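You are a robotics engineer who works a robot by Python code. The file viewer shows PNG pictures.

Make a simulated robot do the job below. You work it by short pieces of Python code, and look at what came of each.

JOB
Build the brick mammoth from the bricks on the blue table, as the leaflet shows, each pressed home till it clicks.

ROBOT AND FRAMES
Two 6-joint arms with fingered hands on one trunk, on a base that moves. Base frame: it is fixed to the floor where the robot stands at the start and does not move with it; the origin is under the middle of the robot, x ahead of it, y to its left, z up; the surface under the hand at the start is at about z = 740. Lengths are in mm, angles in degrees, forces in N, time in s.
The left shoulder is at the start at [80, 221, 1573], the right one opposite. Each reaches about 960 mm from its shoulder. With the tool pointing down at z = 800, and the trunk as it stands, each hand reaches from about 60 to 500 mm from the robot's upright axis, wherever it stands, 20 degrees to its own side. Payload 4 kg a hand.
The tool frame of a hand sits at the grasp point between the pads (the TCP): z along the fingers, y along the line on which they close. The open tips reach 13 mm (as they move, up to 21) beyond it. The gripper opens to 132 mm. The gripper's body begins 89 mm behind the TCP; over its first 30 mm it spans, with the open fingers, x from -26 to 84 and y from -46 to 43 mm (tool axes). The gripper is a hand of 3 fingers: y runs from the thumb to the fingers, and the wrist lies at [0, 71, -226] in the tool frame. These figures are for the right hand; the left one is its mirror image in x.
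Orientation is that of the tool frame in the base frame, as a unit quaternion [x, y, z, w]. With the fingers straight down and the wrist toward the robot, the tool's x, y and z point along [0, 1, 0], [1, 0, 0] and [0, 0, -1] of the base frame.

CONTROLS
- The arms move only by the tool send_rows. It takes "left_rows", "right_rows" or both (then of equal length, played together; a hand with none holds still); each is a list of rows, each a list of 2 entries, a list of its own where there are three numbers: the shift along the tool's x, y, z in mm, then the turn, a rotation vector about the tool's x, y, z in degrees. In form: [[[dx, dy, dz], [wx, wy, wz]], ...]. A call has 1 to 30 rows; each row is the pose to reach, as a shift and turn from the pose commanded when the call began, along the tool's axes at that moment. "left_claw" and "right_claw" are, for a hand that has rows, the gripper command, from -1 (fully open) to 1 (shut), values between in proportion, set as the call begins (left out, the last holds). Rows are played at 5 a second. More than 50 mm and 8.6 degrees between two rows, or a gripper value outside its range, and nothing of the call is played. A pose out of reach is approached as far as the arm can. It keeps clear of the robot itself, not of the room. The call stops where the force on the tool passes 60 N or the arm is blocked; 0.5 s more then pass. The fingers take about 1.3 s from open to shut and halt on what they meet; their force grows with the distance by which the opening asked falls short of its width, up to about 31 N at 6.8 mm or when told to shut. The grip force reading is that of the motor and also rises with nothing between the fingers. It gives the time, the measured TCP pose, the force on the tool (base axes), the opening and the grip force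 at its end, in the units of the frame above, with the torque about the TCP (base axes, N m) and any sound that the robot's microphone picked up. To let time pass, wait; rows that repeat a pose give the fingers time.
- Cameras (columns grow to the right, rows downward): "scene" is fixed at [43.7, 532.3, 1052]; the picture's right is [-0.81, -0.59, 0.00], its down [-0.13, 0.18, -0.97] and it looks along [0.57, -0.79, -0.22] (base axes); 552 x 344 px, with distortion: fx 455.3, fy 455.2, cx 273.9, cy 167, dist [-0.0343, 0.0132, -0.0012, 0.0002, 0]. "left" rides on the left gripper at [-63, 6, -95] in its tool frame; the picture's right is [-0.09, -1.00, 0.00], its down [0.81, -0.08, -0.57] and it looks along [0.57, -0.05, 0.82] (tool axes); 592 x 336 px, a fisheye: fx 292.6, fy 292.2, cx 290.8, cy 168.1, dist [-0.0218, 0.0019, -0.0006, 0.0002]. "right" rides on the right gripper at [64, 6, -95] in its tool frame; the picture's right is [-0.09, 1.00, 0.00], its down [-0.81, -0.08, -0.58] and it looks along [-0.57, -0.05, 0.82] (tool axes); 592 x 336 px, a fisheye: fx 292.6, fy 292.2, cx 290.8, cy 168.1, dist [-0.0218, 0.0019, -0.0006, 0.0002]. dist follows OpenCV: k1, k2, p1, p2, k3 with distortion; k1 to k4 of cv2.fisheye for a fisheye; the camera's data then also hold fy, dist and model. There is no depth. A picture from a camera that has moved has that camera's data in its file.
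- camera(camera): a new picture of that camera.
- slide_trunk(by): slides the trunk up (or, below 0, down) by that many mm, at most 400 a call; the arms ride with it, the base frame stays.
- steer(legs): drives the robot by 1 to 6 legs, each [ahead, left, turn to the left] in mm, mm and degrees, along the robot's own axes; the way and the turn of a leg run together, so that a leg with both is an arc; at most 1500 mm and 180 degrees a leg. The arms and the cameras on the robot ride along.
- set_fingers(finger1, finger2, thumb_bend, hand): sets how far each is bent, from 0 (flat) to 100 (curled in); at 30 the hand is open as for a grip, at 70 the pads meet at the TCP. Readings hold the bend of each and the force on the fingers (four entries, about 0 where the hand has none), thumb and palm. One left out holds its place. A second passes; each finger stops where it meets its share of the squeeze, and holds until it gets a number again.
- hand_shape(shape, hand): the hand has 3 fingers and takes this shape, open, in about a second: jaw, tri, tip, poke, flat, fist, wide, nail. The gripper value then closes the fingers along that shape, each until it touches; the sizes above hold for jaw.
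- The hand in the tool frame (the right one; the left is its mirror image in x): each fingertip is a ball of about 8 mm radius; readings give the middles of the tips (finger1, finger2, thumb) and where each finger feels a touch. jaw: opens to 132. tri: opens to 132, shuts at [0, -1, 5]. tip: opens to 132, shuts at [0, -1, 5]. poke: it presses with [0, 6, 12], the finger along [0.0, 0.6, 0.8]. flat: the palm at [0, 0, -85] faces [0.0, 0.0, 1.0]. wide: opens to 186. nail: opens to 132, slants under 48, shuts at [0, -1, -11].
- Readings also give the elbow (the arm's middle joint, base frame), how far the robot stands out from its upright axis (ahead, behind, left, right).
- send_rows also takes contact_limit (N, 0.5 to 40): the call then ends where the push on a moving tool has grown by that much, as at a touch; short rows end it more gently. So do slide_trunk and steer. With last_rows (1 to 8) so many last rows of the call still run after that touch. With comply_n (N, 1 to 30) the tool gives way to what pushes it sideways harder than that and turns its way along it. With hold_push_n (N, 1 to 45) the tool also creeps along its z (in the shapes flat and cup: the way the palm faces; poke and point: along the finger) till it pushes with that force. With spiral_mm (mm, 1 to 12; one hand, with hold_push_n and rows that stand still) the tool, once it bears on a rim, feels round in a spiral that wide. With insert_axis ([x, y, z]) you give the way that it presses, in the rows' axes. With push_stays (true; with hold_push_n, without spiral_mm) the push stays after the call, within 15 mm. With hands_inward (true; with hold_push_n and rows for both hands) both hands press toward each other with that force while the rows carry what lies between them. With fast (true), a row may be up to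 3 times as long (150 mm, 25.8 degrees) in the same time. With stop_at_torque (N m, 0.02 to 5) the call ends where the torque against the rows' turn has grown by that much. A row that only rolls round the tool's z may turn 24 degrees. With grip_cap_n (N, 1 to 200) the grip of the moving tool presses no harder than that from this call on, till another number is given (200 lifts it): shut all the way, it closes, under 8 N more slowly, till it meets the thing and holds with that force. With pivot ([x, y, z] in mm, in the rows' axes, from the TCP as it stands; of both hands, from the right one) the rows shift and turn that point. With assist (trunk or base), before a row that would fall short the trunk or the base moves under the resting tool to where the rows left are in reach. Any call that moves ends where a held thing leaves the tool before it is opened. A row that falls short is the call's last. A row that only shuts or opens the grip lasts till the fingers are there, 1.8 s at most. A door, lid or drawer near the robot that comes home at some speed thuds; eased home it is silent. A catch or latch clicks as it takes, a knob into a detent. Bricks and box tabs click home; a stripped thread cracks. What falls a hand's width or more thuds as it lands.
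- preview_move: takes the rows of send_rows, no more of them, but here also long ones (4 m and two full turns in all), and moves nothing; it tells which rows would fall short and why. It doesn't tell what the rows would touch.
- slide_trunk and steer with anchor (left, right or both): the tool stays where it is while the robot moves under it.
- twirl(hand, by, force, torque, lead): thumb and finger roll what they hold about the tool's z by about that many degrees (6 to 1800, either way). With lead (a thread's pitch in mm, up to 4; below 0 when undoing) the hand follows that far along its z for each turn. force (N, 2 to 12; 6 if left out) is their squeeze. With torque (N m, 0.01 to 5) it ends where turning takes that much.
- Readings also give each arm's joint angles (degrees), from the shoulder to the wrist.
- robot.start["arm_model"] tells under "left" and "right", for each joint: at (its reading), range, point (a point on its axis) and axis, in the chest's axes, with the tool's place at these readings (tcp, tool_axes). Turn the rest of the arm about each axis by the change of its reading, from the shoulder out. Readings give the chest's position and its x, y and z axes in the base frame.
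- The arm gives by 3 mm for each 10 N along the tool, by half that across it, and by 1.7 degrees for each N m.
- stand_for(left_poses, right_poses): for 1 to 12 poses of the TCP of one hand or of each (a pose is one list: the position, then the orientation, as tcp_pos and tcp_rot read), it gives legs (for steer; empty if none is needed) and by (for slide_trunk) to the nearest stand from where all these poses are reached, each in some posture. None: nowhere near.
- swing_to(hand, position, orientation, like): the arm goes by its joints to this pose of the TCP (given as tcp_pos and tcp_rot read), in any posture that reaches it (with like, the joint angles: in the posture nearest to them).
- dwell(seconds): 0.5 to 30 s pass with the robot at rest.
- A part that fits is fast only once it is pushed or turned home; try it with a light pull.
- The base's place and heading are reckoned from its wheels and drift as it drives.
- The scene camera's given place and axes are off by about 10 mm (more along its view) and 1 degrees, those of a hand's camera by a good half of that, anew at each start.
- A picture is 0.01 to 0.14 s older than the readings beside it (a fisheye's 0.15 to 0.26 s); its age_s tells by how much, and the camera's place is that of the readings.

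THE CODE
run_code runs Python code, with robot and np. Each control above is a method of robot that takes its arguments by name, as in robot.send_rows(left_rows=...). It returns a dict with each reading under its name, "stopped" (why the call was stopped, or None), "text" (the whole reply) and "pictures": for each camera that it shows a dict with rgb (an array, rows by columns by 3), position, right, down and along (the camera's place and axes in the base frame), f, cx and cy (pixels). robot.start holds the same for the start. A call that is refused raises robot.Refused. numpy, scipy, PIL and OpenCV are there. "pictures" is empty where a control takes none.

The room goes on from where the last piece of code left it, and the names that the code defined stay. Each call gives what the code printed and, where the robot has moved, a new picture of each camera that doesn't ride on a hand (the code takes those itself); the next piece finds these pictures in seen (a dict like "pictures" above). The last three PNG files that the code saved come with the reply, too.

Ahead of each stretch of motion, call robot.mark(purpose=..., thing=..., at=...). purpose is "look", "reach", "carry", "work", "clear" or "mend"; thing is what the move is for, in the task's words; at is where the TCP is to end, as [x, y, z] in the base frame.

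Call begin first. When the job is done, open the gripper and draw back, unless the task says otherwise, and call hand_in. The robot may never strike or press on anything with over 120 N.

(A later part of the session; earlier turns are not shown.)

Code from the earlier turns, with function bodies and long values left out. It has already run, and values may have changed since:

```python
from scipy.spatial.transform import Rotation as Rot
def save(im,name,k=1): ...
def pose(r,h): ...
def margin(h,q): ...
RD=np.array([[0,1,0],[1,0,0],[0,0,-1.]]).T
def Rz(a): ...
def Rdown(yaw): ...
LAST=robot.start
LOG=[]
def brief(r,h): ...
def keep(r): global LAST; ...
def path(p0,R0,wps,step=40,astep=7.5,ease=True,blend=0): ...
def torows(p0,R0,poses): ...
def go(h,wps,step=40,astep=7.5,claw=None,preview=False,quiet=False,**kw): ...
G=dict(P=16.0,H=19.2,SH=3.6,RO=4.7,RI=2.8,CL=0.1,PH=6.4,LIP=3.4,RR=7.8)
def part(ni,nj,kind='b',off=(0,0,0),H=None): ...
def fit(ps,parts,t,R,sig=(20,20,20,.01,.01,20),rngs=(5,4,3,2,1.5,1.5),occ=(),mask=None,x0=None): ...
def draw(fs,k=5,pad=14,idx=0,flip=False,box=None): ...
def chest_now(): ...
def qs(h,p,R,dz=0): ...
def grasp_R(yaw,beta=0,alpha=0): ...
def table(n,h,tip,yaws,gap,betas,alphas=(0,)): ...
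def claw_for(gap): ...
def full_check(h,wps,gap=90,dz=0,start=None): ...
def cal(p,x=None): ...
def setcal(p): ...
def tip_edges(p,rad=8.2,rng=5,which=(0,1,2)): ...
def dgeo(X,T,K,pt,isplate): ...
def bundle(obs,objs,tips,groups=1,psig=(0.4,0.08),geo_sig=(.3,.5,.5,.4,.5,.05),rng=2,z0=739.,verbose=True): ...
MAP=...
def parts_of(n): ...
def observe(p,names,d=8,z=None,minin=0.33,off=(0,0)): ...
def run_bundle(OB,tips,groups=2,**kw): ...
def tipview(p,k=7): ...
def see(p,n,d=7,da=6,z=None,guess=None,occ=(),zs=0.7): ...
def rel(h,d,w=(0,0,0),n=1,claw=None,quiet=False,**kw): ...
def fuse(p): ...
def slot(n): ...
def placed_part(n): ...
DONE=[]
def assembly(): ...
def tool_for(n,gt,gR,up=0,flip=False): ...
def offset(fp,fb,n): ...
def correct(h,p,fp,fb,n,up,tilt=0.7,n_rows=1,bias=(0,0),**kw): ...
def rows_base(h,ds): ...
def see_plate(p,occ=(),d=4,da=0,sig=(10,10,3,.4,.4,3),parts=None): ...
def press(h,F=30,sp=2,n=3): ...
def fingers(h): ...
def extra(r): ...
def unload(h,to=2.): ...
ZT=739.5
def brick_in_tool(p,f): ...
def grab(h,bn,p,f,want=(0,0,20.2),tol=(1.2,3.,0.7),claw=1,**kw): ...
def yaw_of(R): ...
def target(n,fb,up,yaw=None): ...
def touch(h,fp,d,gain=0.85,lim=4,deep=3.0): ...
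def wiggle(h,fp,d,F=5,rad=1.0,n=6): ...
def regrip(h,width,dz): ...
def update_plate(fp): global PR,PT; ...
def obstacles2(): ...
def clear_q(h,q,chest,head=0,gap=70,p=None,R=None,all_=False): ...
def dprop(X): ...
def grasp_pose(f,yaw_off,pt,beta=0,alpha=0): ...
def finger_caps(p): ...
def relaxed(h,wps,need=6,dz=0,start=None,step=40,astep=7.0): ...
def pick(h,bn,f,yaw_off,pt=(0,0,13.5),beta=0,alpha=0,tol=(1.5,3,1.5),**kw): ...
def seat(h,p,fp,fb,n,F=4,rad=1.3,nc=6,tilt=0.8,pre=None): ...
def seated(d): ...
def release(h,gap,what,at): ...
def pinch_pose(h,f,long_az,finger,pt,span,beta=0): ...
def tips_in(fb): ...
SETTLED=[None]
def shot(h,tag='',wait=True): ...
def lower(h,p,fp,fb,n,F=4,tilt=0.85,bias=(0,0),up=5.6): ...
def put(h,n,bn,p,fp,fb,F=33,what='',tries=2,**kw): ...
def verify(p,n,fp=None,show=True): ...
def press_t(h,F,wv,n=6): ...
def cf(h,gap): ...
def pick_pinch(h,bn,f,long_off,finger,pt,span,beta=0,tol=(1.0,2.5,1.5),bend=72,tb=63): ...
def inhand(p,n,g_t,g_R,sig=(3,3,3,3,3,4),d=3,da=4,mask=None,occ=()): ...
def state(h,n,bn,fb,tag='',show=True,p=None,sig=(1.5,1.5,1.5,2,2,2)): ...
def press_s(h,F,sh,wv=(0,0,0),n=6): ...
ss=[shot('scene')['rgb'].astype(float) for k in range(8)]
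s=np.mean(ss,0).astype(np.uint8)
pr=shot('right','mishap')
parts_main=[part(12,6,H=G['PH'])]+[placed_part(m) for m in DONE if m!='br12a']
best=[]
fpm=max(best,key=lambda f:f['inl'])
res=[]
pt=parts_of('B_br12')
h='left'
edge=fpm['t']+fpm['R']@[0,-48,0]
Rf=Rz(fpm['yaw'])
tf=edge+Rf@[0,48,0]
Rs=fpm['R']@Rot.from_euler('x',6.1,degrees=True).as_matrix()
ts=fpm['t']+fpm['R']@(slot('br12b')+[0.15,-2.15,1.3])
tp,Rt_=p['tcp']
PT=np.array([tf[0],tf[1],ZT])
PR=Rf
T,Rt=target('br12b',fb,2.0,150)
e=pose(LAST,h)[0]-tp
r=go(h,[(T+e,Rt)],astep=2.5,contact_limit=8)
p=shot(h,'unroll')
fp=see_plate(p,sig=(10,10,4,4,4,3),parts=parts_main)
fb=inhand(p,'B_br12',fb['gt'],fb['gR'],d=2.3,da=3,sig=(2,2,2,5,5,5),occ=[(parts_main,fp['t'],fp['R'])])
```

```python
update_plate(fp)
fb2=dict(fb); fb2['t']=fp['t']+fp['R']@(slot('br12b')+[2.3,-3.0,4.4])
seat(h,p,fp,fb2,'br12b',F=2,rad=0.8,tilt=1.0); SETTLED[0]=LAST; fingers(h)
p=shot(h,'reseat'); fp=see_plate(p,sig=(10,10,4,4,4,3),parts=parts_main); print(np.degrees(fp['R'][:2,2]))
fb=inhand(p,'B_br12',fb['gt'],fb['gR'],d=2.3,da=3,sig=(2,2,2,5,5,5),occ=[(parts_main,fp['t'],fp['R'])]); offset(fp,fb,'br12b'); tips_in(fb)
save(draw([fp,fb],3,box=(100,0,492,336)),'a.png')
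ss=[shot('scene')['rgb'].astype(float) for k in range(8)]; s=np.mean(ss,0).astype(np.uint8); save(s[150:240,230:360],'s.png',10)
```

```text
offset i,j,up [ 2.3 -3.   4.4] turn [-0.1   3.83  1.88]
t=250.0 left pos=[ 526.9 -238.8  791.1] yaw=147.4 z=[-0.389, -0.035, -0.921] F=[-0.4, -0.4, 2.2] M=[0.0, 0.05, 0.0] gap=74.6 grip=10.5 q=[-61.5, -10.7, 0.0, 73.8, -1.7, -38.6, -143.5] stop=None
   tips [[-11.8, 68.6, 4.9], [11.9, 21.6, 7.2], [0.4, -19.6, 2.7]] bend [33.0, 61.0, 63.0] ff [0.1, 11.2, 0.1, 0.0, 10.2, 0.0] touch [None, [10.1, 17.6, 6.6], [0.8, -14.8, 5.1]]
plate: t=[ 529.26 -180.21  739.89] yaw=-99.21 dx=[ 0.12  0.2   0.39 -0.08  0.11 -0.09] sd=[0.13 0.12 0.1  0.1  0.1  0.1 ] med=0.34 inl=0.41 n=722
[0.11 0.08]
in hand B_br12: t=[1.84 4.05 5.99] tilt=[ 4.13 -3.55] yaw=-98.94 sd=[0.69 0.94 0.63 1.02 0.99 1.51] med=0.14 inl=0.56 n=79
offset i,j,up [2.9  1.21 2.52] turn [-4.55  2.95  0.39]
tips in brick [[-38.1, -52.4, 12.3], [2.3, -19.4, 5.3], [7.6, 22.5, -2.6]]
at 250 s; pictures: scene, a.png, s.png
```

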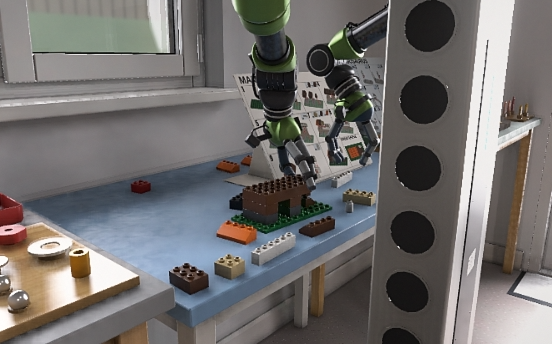

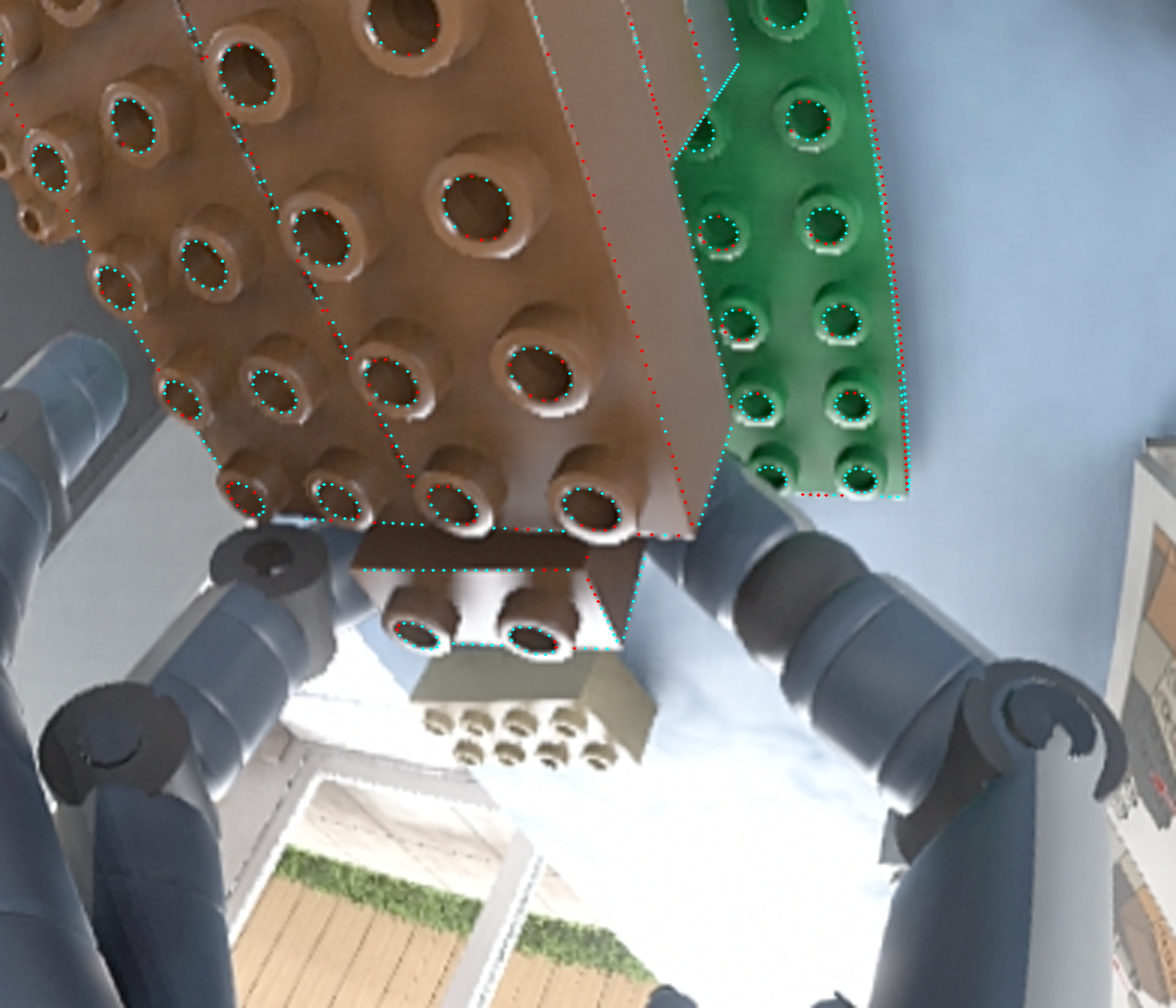

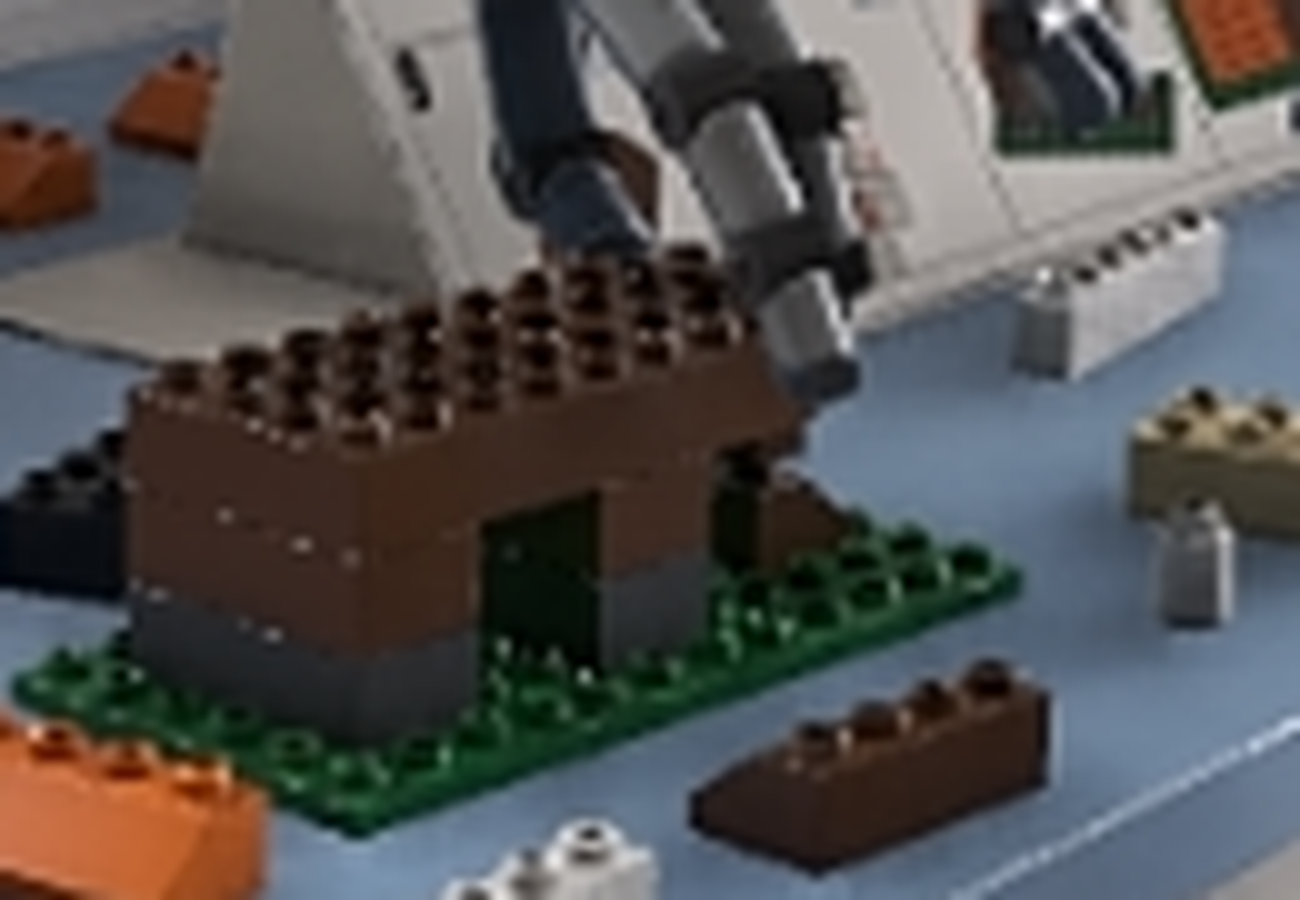

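```python
update_plate(fp)
r=keep(robot.set_fingers(hand='left',finger2=56,thumb_bend=55)); brief(r,h); extra(r); fingers(h)
p=shot(h,'released'); fp=see_plate(p,sig=(10,10,4,4,4,3),parts=parts_main)
def stack_fit(p,fp,up=3.8,sig=(2,2,0.5,3,3,4)):
    pt=[part(1,2),part(1,2,off=np.array([0,0,19.2]))]
    f=fit(p,pt,fp['t']+fp['R']@(slot('br12a')+[0,0,up]),fp['R'],sig=sig,rngs=(6,5,4,3,2,1.5,1.5),occ=[(parts_main,fp['t'],fp['R'])])
    print('stack',round(f['inl'],2),f['n'],f['sd'],end=' '); offset(fp,f,'br12a'); return f
fs=stack_fit(p,fp)
save(draw([fp,fs],3,box=(100,0,492,336)),'a.png')
```

```text
t=251.4 left pos=[ 526.  -238.6  789.6] yaw=147.4 z=[-0.388, -0.033, -0.921] F=[-0.2, -0.1, 0.9] M=[0.02, 0.0, 0.01] gap=88.7 grip=0.0 q=[-61.5, -10.7, 0.0, 73.6, -1.7, -38.5, -143.4] stop=None
   tips [[-11.8, 68.6, 4.9], [12.2, 30.3, 5.7], [-0.6, -34.2, 4.1]] bend [33.0, 56.0, 55.0] ff [0.0, 0.0, 0.0, 0.1, 0.1, 0.0] touch None
plate: t=[ 527.45 -178.62  739.09] yaw=-99.92 dx=[-0.2  -0.01 -0.41 -0.04  0.13 -0.71] sd=[0.13 0.12 0.1  0.1  0.1  0.11] med=0.37 inl=0.39 n=699
stack 0.59 85 [0.64 0.77 0.33 0.86 0.68 1.11] offset i,j,up [0.07 0.11 3.67] turn [-4.07  2.09 -1.15]
at 252 s; pictures: scene, a.png
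```

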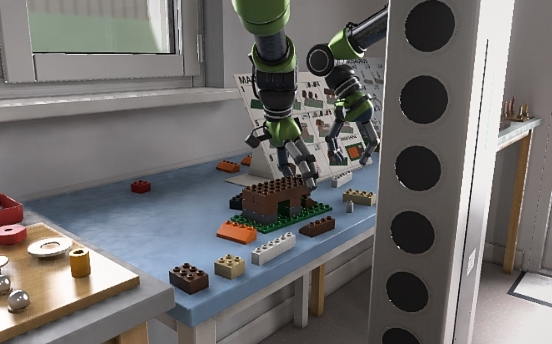

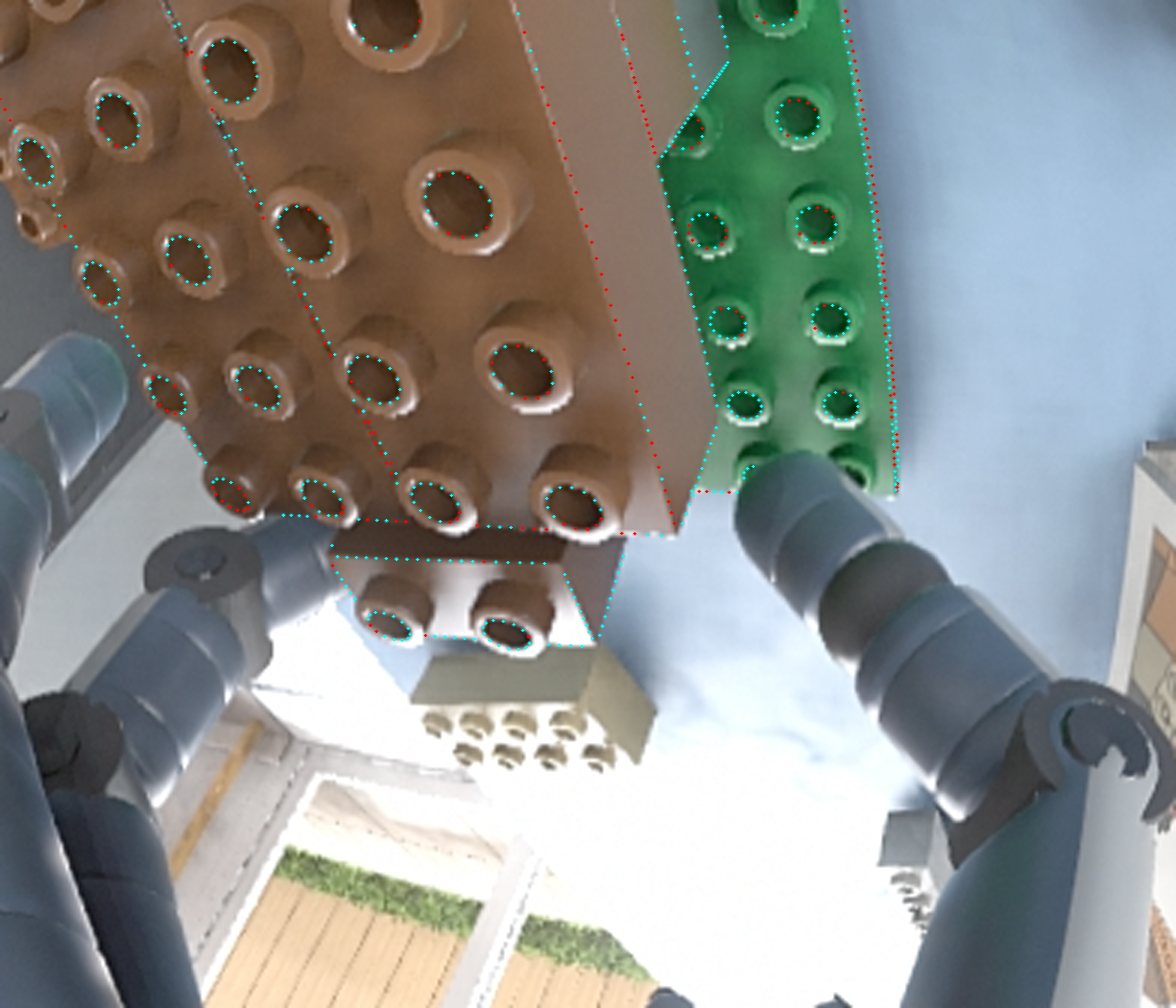

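```python
update_plate(fp); c,hd=chest_now()
topc=PT+PR@(slot('br12b')+[0.5,0.5,23.6+3.7]); print(topc)
for hh,yw in (('left',80),('left',-100),('right',80)):
  for al in (0,8,-8):
    R=grasp_R(yaw_of(Rdown(yw)),0,al); T=topc+[0,0,8+6]-R@[0,8,5]; q=qs(hh,T,R)
    print(hh,yw,al,R[:,2].round(2),None if q is None else (q.round(),int(margin(hh,q)),clear_q(hh,q,c,hd,0,all_=True)))
for z in (760,800,850):
  for yw in (82.5,-97.5):
    q=qs('left',np.array([470,135,z]),Rdown(yw)); print(z,yw,None if q is None else (q.round(),int(margin('left',q)),clear_q('left',q,c,hd,60,all_=True)))
sh=[L for L in LOG if any(L.get(hh+'_finger_gap',99)<8 for hh in('left','right'))]; print(len(sh))
```

```text
[ 518.21 -234.36  811.6 ]
left 80 0 [ 0.  0. -1.] (array([-65., -18.,   0.,  86.,  36., -40., 122.]), 42, {})
left 80 8 [-0.02 -0.14 -0.99] (array([-59., -20.,   0.,  86.,  52., -38., 104.]), 45, {})
left 80 -8 [ 0.02  0.14 -0.99] (array([-69., -14.,   0.,  85.,  23., -45., 135.]), 36, {})
left -100 0 [ 0.  0. -1.] (array([ -77.,   -2.,    0.,   71.,  -15., -107.,  -23.]), 8, {})
left -100 8 [ 0.02  0.14 -0.99] (array([ -79.,    4.,    0.,   62.,  -17., -112.,  -21.]), 3, {})
left -100 -8 [-0.02 -0.14 -0.99] (array([ -75.,   -7.,    0.,   78.,  -13., -100.,  -25.]), 14, {})
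right 80 0 [ 0.  0. -1.] (array([ -68.,  -14.,    0.,   83.,   -8., -108.,  -12.]), 6, {})
right 80 8 [-0.02 -0.14 -0.99] (array([ -69.,   -8.,    0.,   76.,   -8., -115.,  -11.]), 0, {})
right 80 -8 [ 0.02  0.14 -0.99] (array([ -66.,  -19.,    0.,   88.,   -7., -100.,  -13.]), 14, {})
760 82.5 (array([ 74., -17.,   0.,  71.,   5., -94.,   7.]), 21, {'greytab': (10, 1)})
760 -97.5 (array([ 47., -33.,   0.,  79., -64., -24., -90.]), 32, {'greytab': (10, 9)})
800 82.5 (array([  74.,  -22.,    0.,   83.,    5., -101.,    7.]), 14, {'greytab': (19, 0)})
800 -97.5 (array([  47.,  -38.,    0.,   90.,  -53.,  -28., -102.]), 27, {'greytab': (19, 8)})
850 82.5 (array([  74.,  -26.,    0.,   95.,    5., -109.,    8.]), 6, {'greytab': (58, 0)})
850 -97.5 (array([  47.,  -43.,    0.,  102.,  -44.,  -32., -112.]), 22, {'greytab': (59, 8)})
0
at 252 s; pictures: none, as the robot has not moved
```

```python
h='left'
Rp=grasp_R(yaw_of(PR@Rz(180)@RD@np.eye(3)) if False else fp['yaw']+180,0,-12)
topc=PT+PR@(slot('br12b')+[0.8,1.5,23.6+3.7])
Tp=topc+[0,0,8]-Rp@[0,8,5]; print(Tp,yaw_of(Rp),Rp[:,2])
robot.mark(purpose='mend',thing='the two brown 1x2 bricks of the trunk',at=Tp.tolist())
p0,R0=pose(LAST,h); Rm=Rdown(140)@Rot.from_euler('x',0).as_matrix()
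go(h,[(p0+[0,-1,30],R0),(p0+[-3,-2,52],Rot.from_matrix([R0,Rdown(147)]).mean().as_matrix())],step=30); fingers(h)
r=go(h,[(Tp+[0,0,30],Rot.from_matrix([Rdown(140),Rp]).mean().as_matrix()),(Tp+[0,0,9],Rp)],claw=1); extra(r); fingers(h)
p=shot(h,'over_stack'); fp=see_plate(p,parts=parts_main); fs=stack_fit(p,fp,sig=(2,2,2,4,4,4))
def tips_pl(p,fp,n,dz=0):
    tp,R=p['tcp']; X=(tp+p['tips']@R.T-fp['t'])@fp['R']-slot(n)-[0,0,dz]; print('tips from',n,X.round(1).tolist()); return X
tips_pl(p,fp,'br12b',23.6)
save(draw([fp,fs],3,box=(100,0,492,336)),'a.png')
```

```text
[ 517.62 -243.56  822.83] 80.0812309581335 [ 0.04  0.2  -0.98]
t=253.3 left pos=[ 523.5 -239.6  841.8] yaw=147.9 z=[-0.193, -0.017, -0.981] F=[-0.7, -0.3, -0.5] M=[-0.02, -0.01, -0.01] gap=88.6 grip=0.0 q=[-72.6, -17.1, 0.0, 89.1, -21.5, -46.1, -125.6] stop=None
   tips [[-11.8, 68.6, 4.9], [11.5, 31.1, 5.9], [-0.6, -34.2, 4.1]] bend [33.0, 56.0, 55.0] ff [0.1, 0.0, 0.0, 0.0, 0.0, 0.1] touch None
t=255.3 left pos=[ 517.9 -242.7  851.7] yaw=109.6 z=[-0.009, 0.112, -0.994] F=[0.5, 0.7, -0.1] M=[0.01, -0.01, -0.02] gap=10.7 grip=0.0 q=[-75.4, -17.7, 0.0, 91.3, -5.9, -40.1, -172.6] stop=None
   > left hand out of reach, approached as far as the arm can: row 7 (row 7: joint 6 at its end (1 is at the shoulder); short by 3.0 mm and 6.0 degrees)
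   tips [[-11.6, 41.2, 5.0], [12.2, 5.0, 4.9], [0.0, -4.6, 3.7]] bend [50.0, 71.0, 70.0] ff [0.1, 0.0, 0.0, 0.0, 0.0, 0.0] touch None
plate: t=[ 528.19 -177.59  739.99] yaw=-99.81 dx=[-0.06  0.23  0.49  0.23  0.22  0.11] sd=[0.12 0.08 0.15 0.09 0.11 0.07] med=0.27 inl=0.49 n=1286
stack 0.48 151 [0.66 0.57 1.04 0.84 0.84 0.72] offset i,j,up [-0.11 -0.27  3.91] turn [-4.73  2.   -0.57]
tips from br12b [[-22.0, -2.7, 42.2], [11.7, -12.1, 39.4], [14.2, 3.2, 40.0]]
at 256 s; pictures: scene, a.png
```

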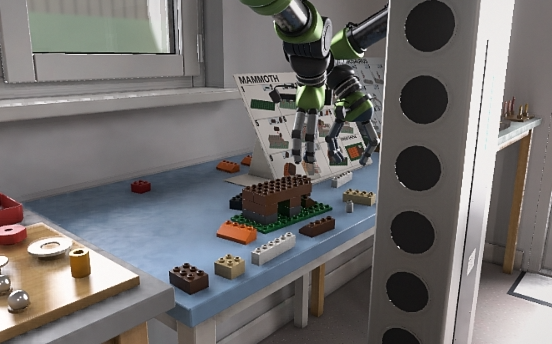

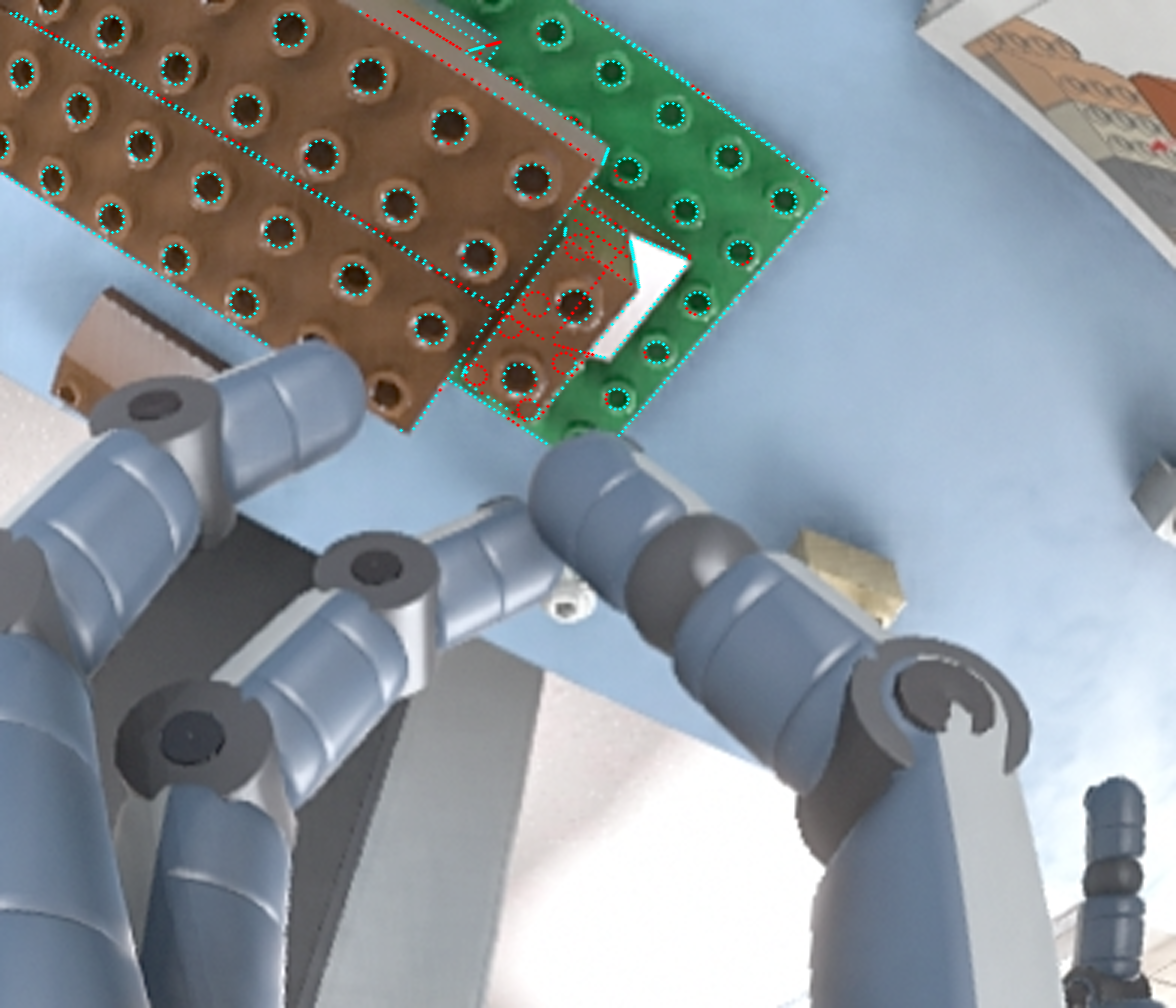

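```python
update_plate(fp)
r=keep(robot.set_fingers(hand='left',finger1=15,finger2=70,thumb_bend=70)); fingers(h)
tips=np.array(LAST['left_fingertips']); 
def two_tip_pose(h,tips,a,b,az,at):
    """tool pose with tips a (thumb) and b level, their line along azimuth az, their middle at the point at"""
    v=tips[b]-tips[a]; yw=az-np.degrees(np.arctan2(v[0],v[1])); R=Rdown(yw); return np.array(at)-R@(tips[a]+tips[b])/2,R
topc=PT+PR@(slot('br12b')+[0.7,2.0,23.6+3.8+8])
Tp,Rp=two_tip_pose(h,tips,2,1,fp['yaw']+270,topc); print(Tp,yaw_of(Rp)); full_check(h,[(Tp+[0,0,5],Rp)],0)
go(h,[(Tp+[0,0,5],Rp)],step=20)
p=shot(h,'over_stack'); fp=see_plate(p,parts=parts_main); fs=stack_fit(p,fp,sig=(2,2,2,4,4,4)); X=tips_pl(p,fp,'br12b',23.6)
save(draw([fp,fs],3,box=(100,0,492,336)),'a.png')
```

```text
tips [[-12.1, 88.3, -1.1], [12.4, 8.2, 4.5], [0.2, -8.2, 5.0]] bend [17.0, 70.0, 70.0] ff [0.0, 0.0, 0.1, 0.0, 0.0, 0.0] touch None
[ 525.07 -229.46  824.45] 133.54509457410344
left 2/109le 14/105le 25/102le 29/99le 29/97le | last q [ -78.  -19.    0.   87.  -33.  -37. -127.]
t=259.3 left pos=[ 525.7 -232.   827.4] yaw=133.3 z=[0.002, 0.005, -1.0] F=[0.4, 0.5, -0.9] M=[-0.02, 0.01, 0.02] gap=84.5 grip=0.0 q=[-79.5, -19.2, 0.0, 87.0, -34.6, -37.9, -125.5] stop=None
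plate: t=[ 529.17 -178.32  738.97] yaw=-99.82 dx=[-0.62  0.08 -0.53  0.14  0.14 -0.01] sd=[0.12 0.11 0.17 0.1  0.1  0.08] med=0.25 inl=0.52 n=954
stack 0.55 85 [0.56 1.33 1.01 1.83 0.83 0.92] offset i,j,up [-0.12 -0.11  3.6 ] turn [-4.36  1.93 -1.25]
tips from br12b [[-65.2, -58.5, 22.4], [2.8, -8.5, 16.1], [2.8, 11.9, 15.8]]
at 260 s; pictures: scene, a.png
```

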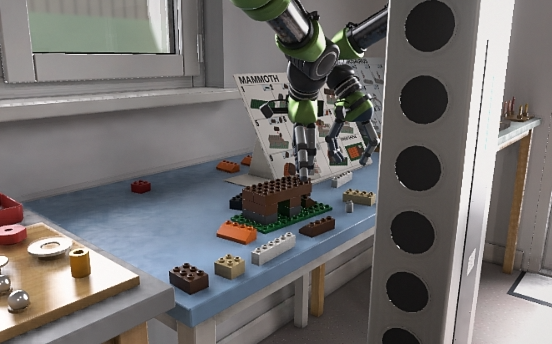

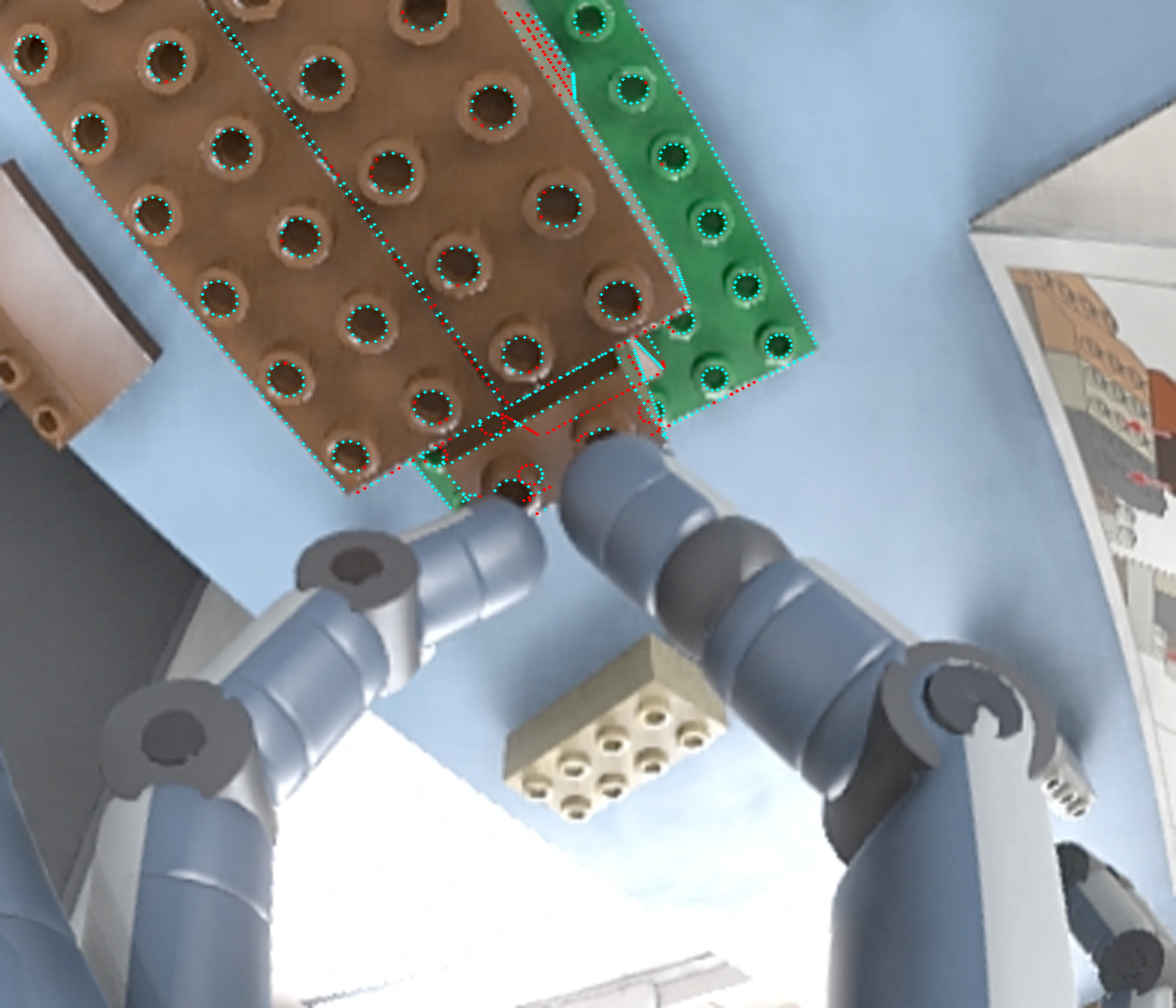

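```python
update_plate(fp)
p_,R=pose(LAST,h)
seq=[(-1.9,0.2,0),(-1.9,0.2,0),(-2.2,-0.5,0),(-2.6,-1.3,0),(-3.0,-2.2,0),(-3.0,-2.2,0),(-3.0,-2.2,0)]
rel(h,PR@[-1.9,0.2,-3.0],quiet=True)
p_,R=pose(LAST,h)
rows=[[(R.T@(PR@(np.array(s)-seq[0]))).tolist(),[0,0,0]] for s in seq[1:]]
r=keep(robot.send_rows(left_rows=rows,hold_push_n=8,insert_axis=(R.T@[0,0,-1.]).tolist())); brief(r,h); extra(r); fingers(h); SETTLED[0]=LAST
p=shot(h,'press_stack'); fp=see_plate(p,parts=parts_main); fs=stack_fit(p,fp,up=2,sig=(1,1,2,4,4,4)); X=tips_pl(p,fp,'br12b',23.6)
save(draw([fp,fs],3,box=(100,0,492,336)),'a.png')
```

```text
t=262.6 left pos=[ 523.4 -228.5  822.8] yaw=133.3 z=[0.004, 0.001, -1.0] F=[0.9, -0.8, 4.0] M=[-0.02, -0.06, 0.0] gap=82.7 grip=2.2 q=[-79.8, -19.4, 0.0, 85.9, -35.8, -36.9, -123.9] stop=None
   > heard: click
   tips [[-12.1, 88.9, -2.0], [11.5, 9.4, 4.3], [-0.8, -8.1, 4.0]] bend [16.0, 69.0, 70.0] ff [0.0, 0.0, 0.0, 0.0, 3.6, 0.0] touch [None, None, [2.5, -7.9, 13.9]]
plate: t=[ 529.32 -178.86  739.52] yaw=-99.80 dx=[0.14 0.26 0.02 0.1  0.15 0.02] sd=[0.11 0.11 0.15 0.1  0.1  0.08] med=0.25 inl=0.55 n=903
stack 0.53 34 [0.57 0.85 1.52 2.13 1.2  3.31] offset i,j,up [-0.19  0.04  1.09] turn [-0.33 -0.97  0.11]
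tips from br12b [[-68.7, -60.8, 16.5], [-2.1, -11.4, 10.6], [-1.4, 10.0, 11.0]]
at 263 s; pictures: scene, a.png
```

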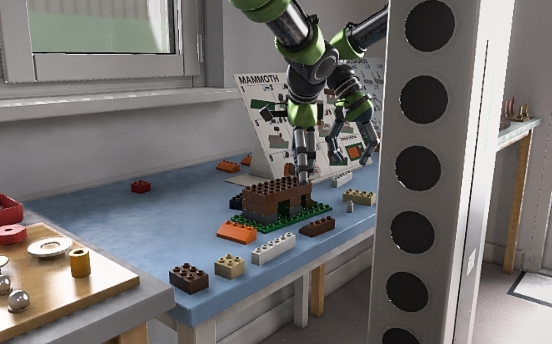

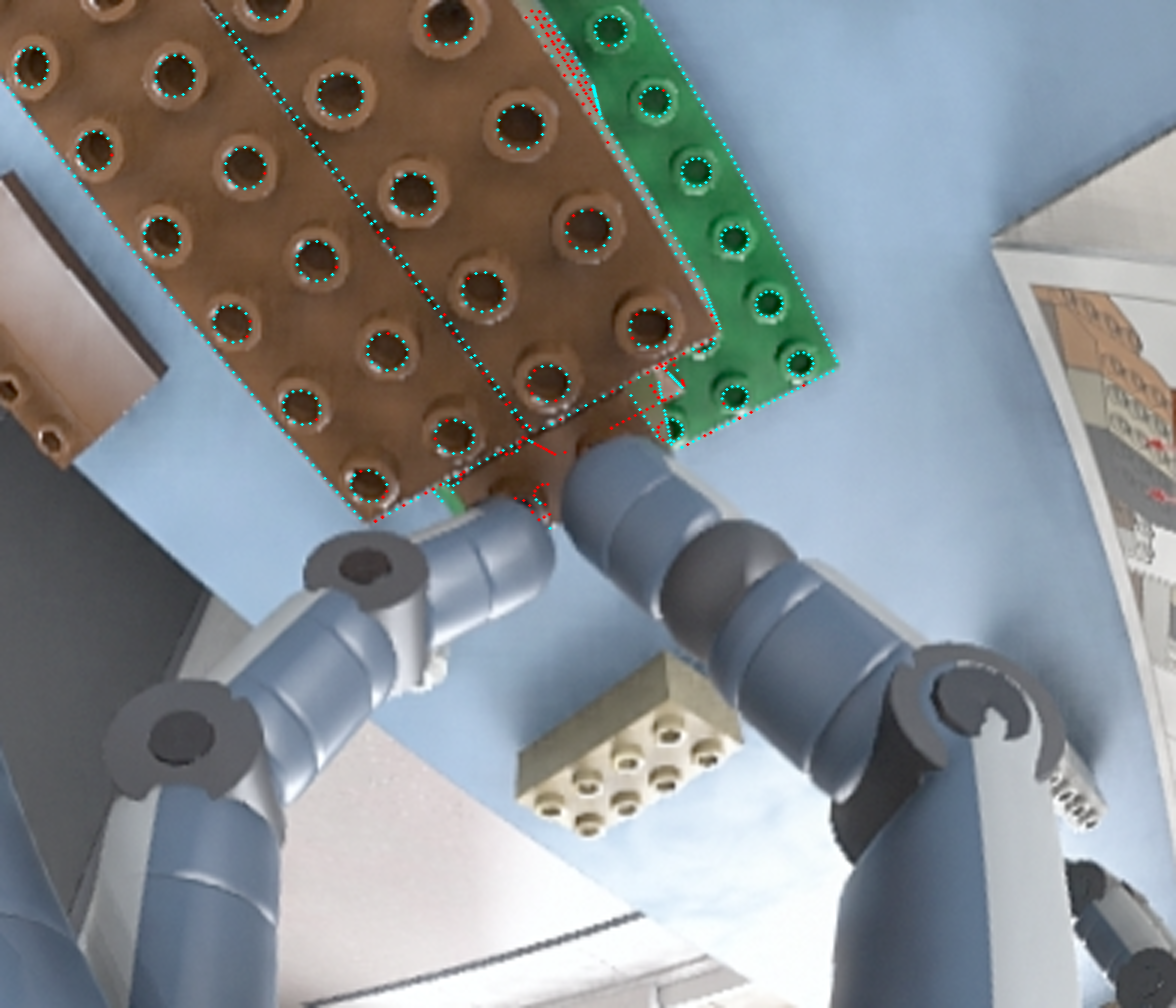

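```python
update_plate(fp)
r=press_s(h,13,PR@[0.8,0.3,0],n=4)
p=shot(h,'press_stack2'); fp=see_plate(p,parts=parts_main); X=tips_pl(p,fp,'br12b',23.6)
DONE.append('br12b')
robot.mark(purpose='clear',thing='brown 1x2 brick',at=[525,-205,850])
p0,R0=pose(LAST,h); go(h,[(p0+[0,0,12],R0),(p0+[2,14,28],Rdown(145))],step=25)
p=shot(h,'after_stack'); fp,fv=verify(p,'br12b'); update_plate(fp)
ss=[shot('scene')['rgb'].astype(float) for k in range(8)]; s=np.mean(ss,0).astype(np.uint8); save(s[150:240,230:360],'s.png',10)
```

```text
t=264.1 left pos=[ 522.7 -228.7  822.5] yaw=133.3 z=[0.001, 0.003, -1.0] F=[-0.3, 2.4, 15.0] M=[-0.01, 0.16, -0.03] gap=82.1 grip=7.0 q=[-79.5, -19.2, 0.0, 85.8, -35.3, -36.7, -124.5] stop=None
   tips [[-12.1, 88.9, -2.0], [12.5, 5.6, 6.1], [-0.2, -7.1, 3.2]] bend [16.0, 71.0, 71.0] ff [0.0, 14.3, 0.1, 0.1, 0.1, 0.0] touch [None, [9.8, 5.0, 14.8], None]
plate: t=[ 528.14 -178.23  739.86] yaw=-99.73 dx=[-0.38 -0.18  0.36  0.13  0.15  0.07] sd=[0.11 0.11 0.15 0.1  0.1  0.08] med=0.25 inl=0.55 n=897
tips from br12b [[-68.1, -60.6, 16.1], [1.7, -8.8, 8.3], [-0.8, 8.9, 11.2]]
t=265.4 left pos=[ 524.9 -214.8  845.5] yaw=145.0 z=[0.0, 0.0, -1.0] F=[-0.2, 0.4, 0.0] M=[-0.04, -0.01, 0.02] gap=84.5 grip=0.1 q=[-81.5, -21.6, 0.0, 91.8, -39.1, -47.3, -112.4] stop=None
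plate: t=[ 528.22 -178.18  740.24] yaw=-99.84 dx=[-0.3   0.68  0.74  0.28  0.33 -0.04] sd=[0.12 0.14 0.2  0.12 0.11 0.09] med=0.20 inl=0.59 n=718
br12b med 0.27 inl 0.53 sd [0.5  1.   1.25 1.7  1.37 1.75] offset i,j,up [-0.36 -0.21  0.43] turn [ 0.09 -0.34  0.36]
at 266 s; pictures: scene, a.png, s.png
```

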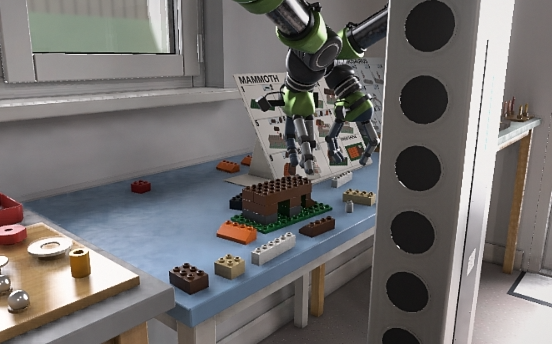

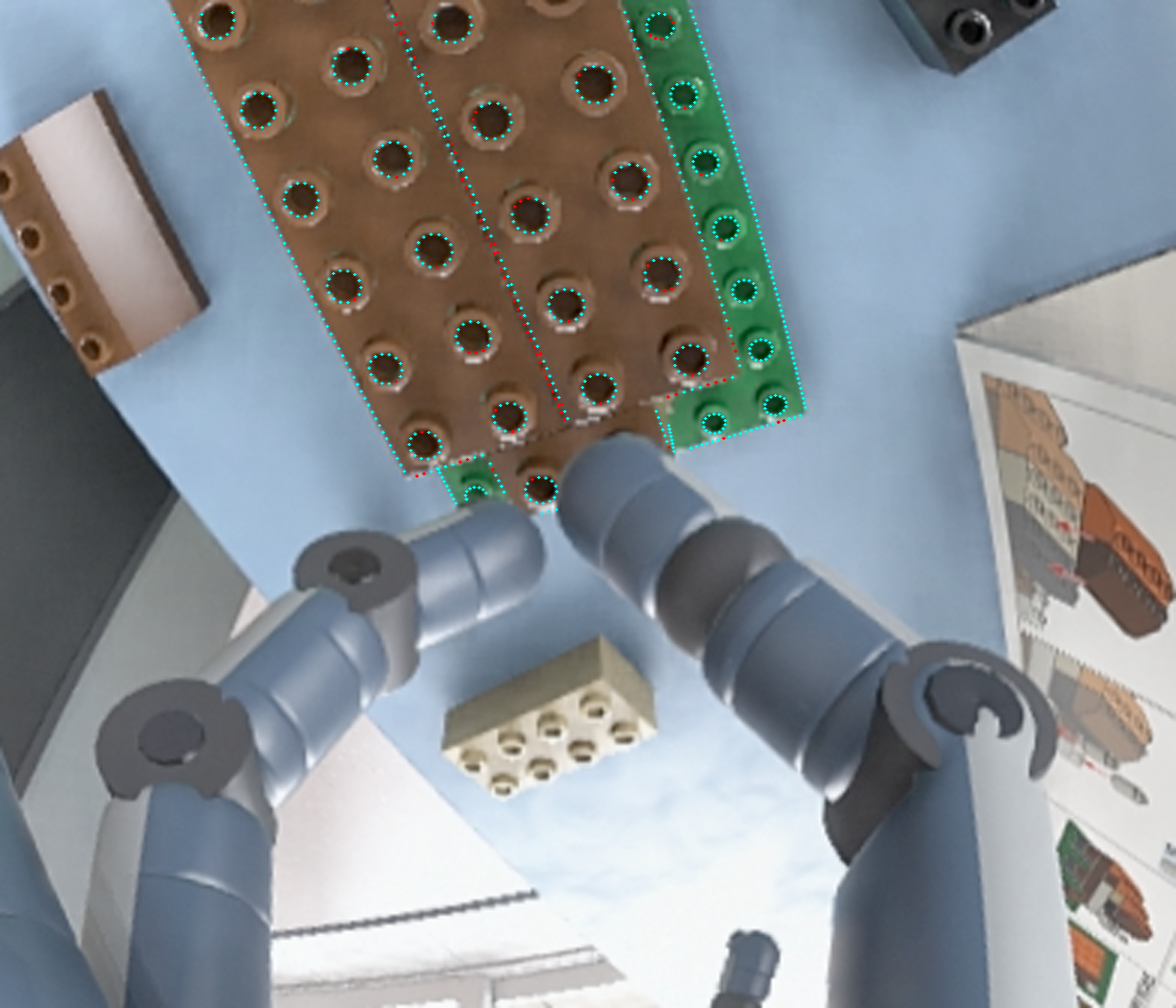

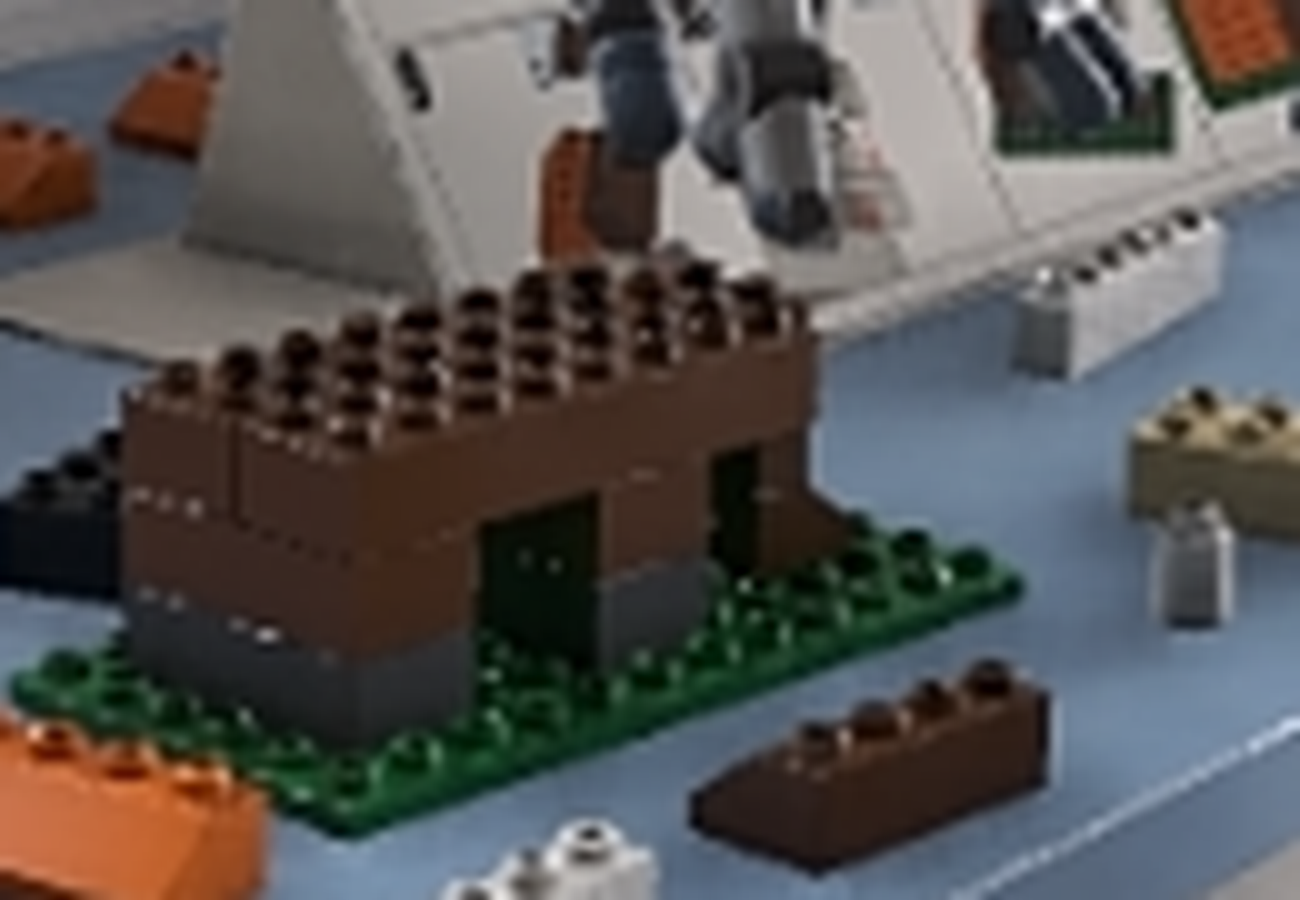

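```python
def full_check(h,wps,gap=90,dz=0,start=None):
    st=start or pose(LAST,h); poses=path(*st,wps); c,hd=chest_now(); out=[]; ql=qs(h,*st,dz); ok=True
    for p,R in poses:
        q=qs(h,p,R,dz)
        if q is None: out.append('x'); ok=False; continue
        if ql is not None and np.abs(q-ql).max()>35: out.append('JUMP%d'%np.abs(q-ql).max()); ok=False
        ql=q; d,k=clear_q(h,q,c+[0,0,dz],hd,gap); out.append(f"{int(margin(h,q))}/{int(d)}{k[:2]}")
    print(h,' '.join(out),'| last q',None if q is None else q.round()); return ok
MAP['br23']=(470.4,135,-7.5)
W1=[((545,-60,850),Rdown(195)),((520,70,835),Rdown(240)),((474,130,802),Rdown(262.5))]
full_check('left',W1,46)
go('left',W1,preview=True)
```

```text
left 27/96le 27/110le 28/129le 29/150le 31/174le 34/198le 32/219le 31/220gr 29/197gr 28/172gr 27/150gr 26/127gr 26/105gr 25/84gr 25/62gr 26/41gr 27/31gr | last q [ 38. -38.   0.  90. -54. -33. -95.]
17 left hand would fall short: row 16, 17, 18 (row 16: the arm would meet the robot's body; short by 18.0 mm and 5.0 degrees; no clear posture reaches the last pose from here; it does with the base 100.0 mm ahead and 0.0 to the left; it does with the tool turned by [15.0, -2.0, 0.0] degrees about the base axes; with assist the robot looks for a place from which the rows are in reach)
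left fingertips at the last pose, as now bent (base frame): [[449.0, 43.0, 804.0], [484.0, 120.0, 797.0], [474.0, 138.0, 798.0]]
at 266 s; pictures: scene
```

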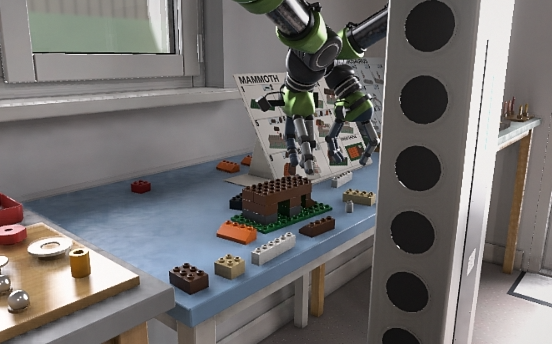

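```python
def pv(h,wps,sh=(0,0,0),n=3):
    p0,R0=pose(LAST,h); W=[(np.array(p,float)+sh,R) for p,R in wps]
    poses=path(p0,R0,W); k=max(1,int(np.ceil(len(poses)/29))); poses=poses[::k]+[poses[-1]]
    t=robot.preview_move(**{h+'_rows':torows(p0,R0,poses)})['text'].split('\n')[0]; return t[:150]
for back in (60,100,140,180):
    sh=np.array([back,0,0.]); print('back',back)
    print('  br23',pv('left',W1+[((470,135,761),Rdown(262.5))],sh))
    print('  D_wh',pv('left',[((500,-100,840),Rdown(170)),((436,8,800),Rdown(178)),((436,8,761),Rdown(178))],sh))
    print('  tan22',pv('left',[((500,-100,840),Rdown(170)),((449,74,800),Rdown(181)),((449,74,761),Rdown(181))],sh))
    print('  sl24',pv('left',[((500,-100,840),Rdown(200)),((432,-146,800),Rdown(260)),((432,-146,761),Rdown(260))],sh))
    c,hd=chest_now()
    for nm,hh,P_,yw in (('wh2','right',(553,-188,826),-10),('H','right',(543,-434,761),4),('br23pl','left',(521,-218,826),170),('top','left',(524,-195,866),170),('tan24','right',(443,-345,761),6),('tan24L','left',(443,-345,761),186)):
        q=qs(hh,np.array(P_)+sh,Rdown(yw)); print('  ',nm,None if q is None else (q.round().tolist(),int(margin(hh,q))))
```

```text
back 60
  br23 left hand would fall short: row 18, 19, 20 (row 18: the arm would meet the robot's body; short by 16.0 mm and 1.0 degrees; no clear posture reaches th
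  D_wh left hand would fall short: row 8, 9, 10 (row 8: joint 1 at its end (1 is at the shoulder); short by 8.0 mm and 0.0 degrees; no clear posture reaches 
  tan22 left hand would fall short: row 8, 9, 10, 11, 12 (row 8: the arm can't take that pose from this posture; short by 8.0 mm and 0.0 degrees; another post
  sl24 every row is in reach
   wh2 ([-40.0, -3.0, 0.0, 72.0, 30.0, -96.0, 46.0], 18)
   H ([5.0, -9.0, 0.0, 65.0, -5.0, -96.0, -7.0], 19)
   br23pl ([-71.0, -14.0, 0.0, 83.0, -43.0, -55.0, -98.0], 35)
   top ([-69.0, -20.0, 0.0, 94.0, -40.0, -58.0, -105.0], 38)
   tan24 ([-27.0, -20.0, 0.0, 74.0, 14.0, -91.0, 17.0], 23)
   tan24L ([-90.0, 18.0, 0.0, 31.0, -46.0, -63.0, -58.0], 16)
back 100
  br23 every row is in reach
  D_wh every row is in reach
  tan22 left hand would fall short: row 9, 10, 11, 12 (row 9: joint 6 at its end (1 is at the shoulder); short by 40.0 mm and 2.0 degrees; no clear posture re
  sl24 every row is in reach
   wh2 ([-35.0, 2.0, 0.0, 66.0, 28.0, -98.0, 42.0], 17)
   H ([4.0, -3.0, 0.0, 59.0, -5.0, -96.0, -7.0], 19)
   br23pl ([-63.0, -12.0, 0.0, 81.0, -42.0, -50.0, -105.0], 43)
   top ([-60.0, -17.0, 0.0, 92.0, -38.0, -53.0, -113.0], 46)
   tan24 ([-21.0, -16.0, 0.0, 71.0, 10.0, -94.0, 13.0], 21)
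   tan24L ([-84.0, 18.0, 0.0, 30.0, -48.0, -59.0, -61.0], 22)
back 140
  br23 every row is in reach
  D_wh every row is in reach
  tan22 left hand would fall short: row 9, 10, 11, 12 (row 9: joint 6 at its end (1 is at the shoulder); short by 40.0 mm and 2.0 degrees; no clear posture re
  sl24 every row is in reach
   wh2 ([-32.0, 8.0, 0.0, 59.0, 26.0, -98.0, 39.0], 17)
   H ([4.0, 4.0, 0.0, 51.0, -5.0, -95.0, -6.0], 20)
   br23pl ([-56.0, -9.0, 0.0, 78.0, -39.0, -46.0, -112.0], 50)
   top ([-53.0, -14.0, 0.0, 90.0, -35.0, -50.0, -121.0], 51)
   tan24 ([-18.0, -11.0, 0.0, 66.0, 8.0, -95.0, 10.0], 19)
   tan24L ([-78.0, 21.0, 0.0, 26.0, -51.0, -55.0, -62.0], 23)
back 180
  br23 every row is in reach
  D_wh every row is in reach
  tan22 left hand would fall short: row 9, 10, 11, 12, 13 (row 9: joint 6 at its end (1 is at the shoulder); short by 8.0 mm and 0.0 degrees; another posture 
  sl24 every row is in reach
   wh2 ([-29.0, 15.0, 0.0, 50.0, 25.0, -97.0, 35.0], 18)
   H ([3.0, 12.0, 0.0, 40.0, -4.0, -92.0, -6.0], 22)
   br23pl ([-50.0, -5.0, 0.0, 74.0, -37.0, -43.0, -119.0], 53)
   top ([-47.0, -10.0, 0.0, 86.0, -31.0, -47.0, -128.0], 43)
   tan24 ([-15.0, -5.0, 0.0, 61.0, 6.0, -96.0, 8.0], 19)
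   tan24L None
at 266 s; pictures: scene
```

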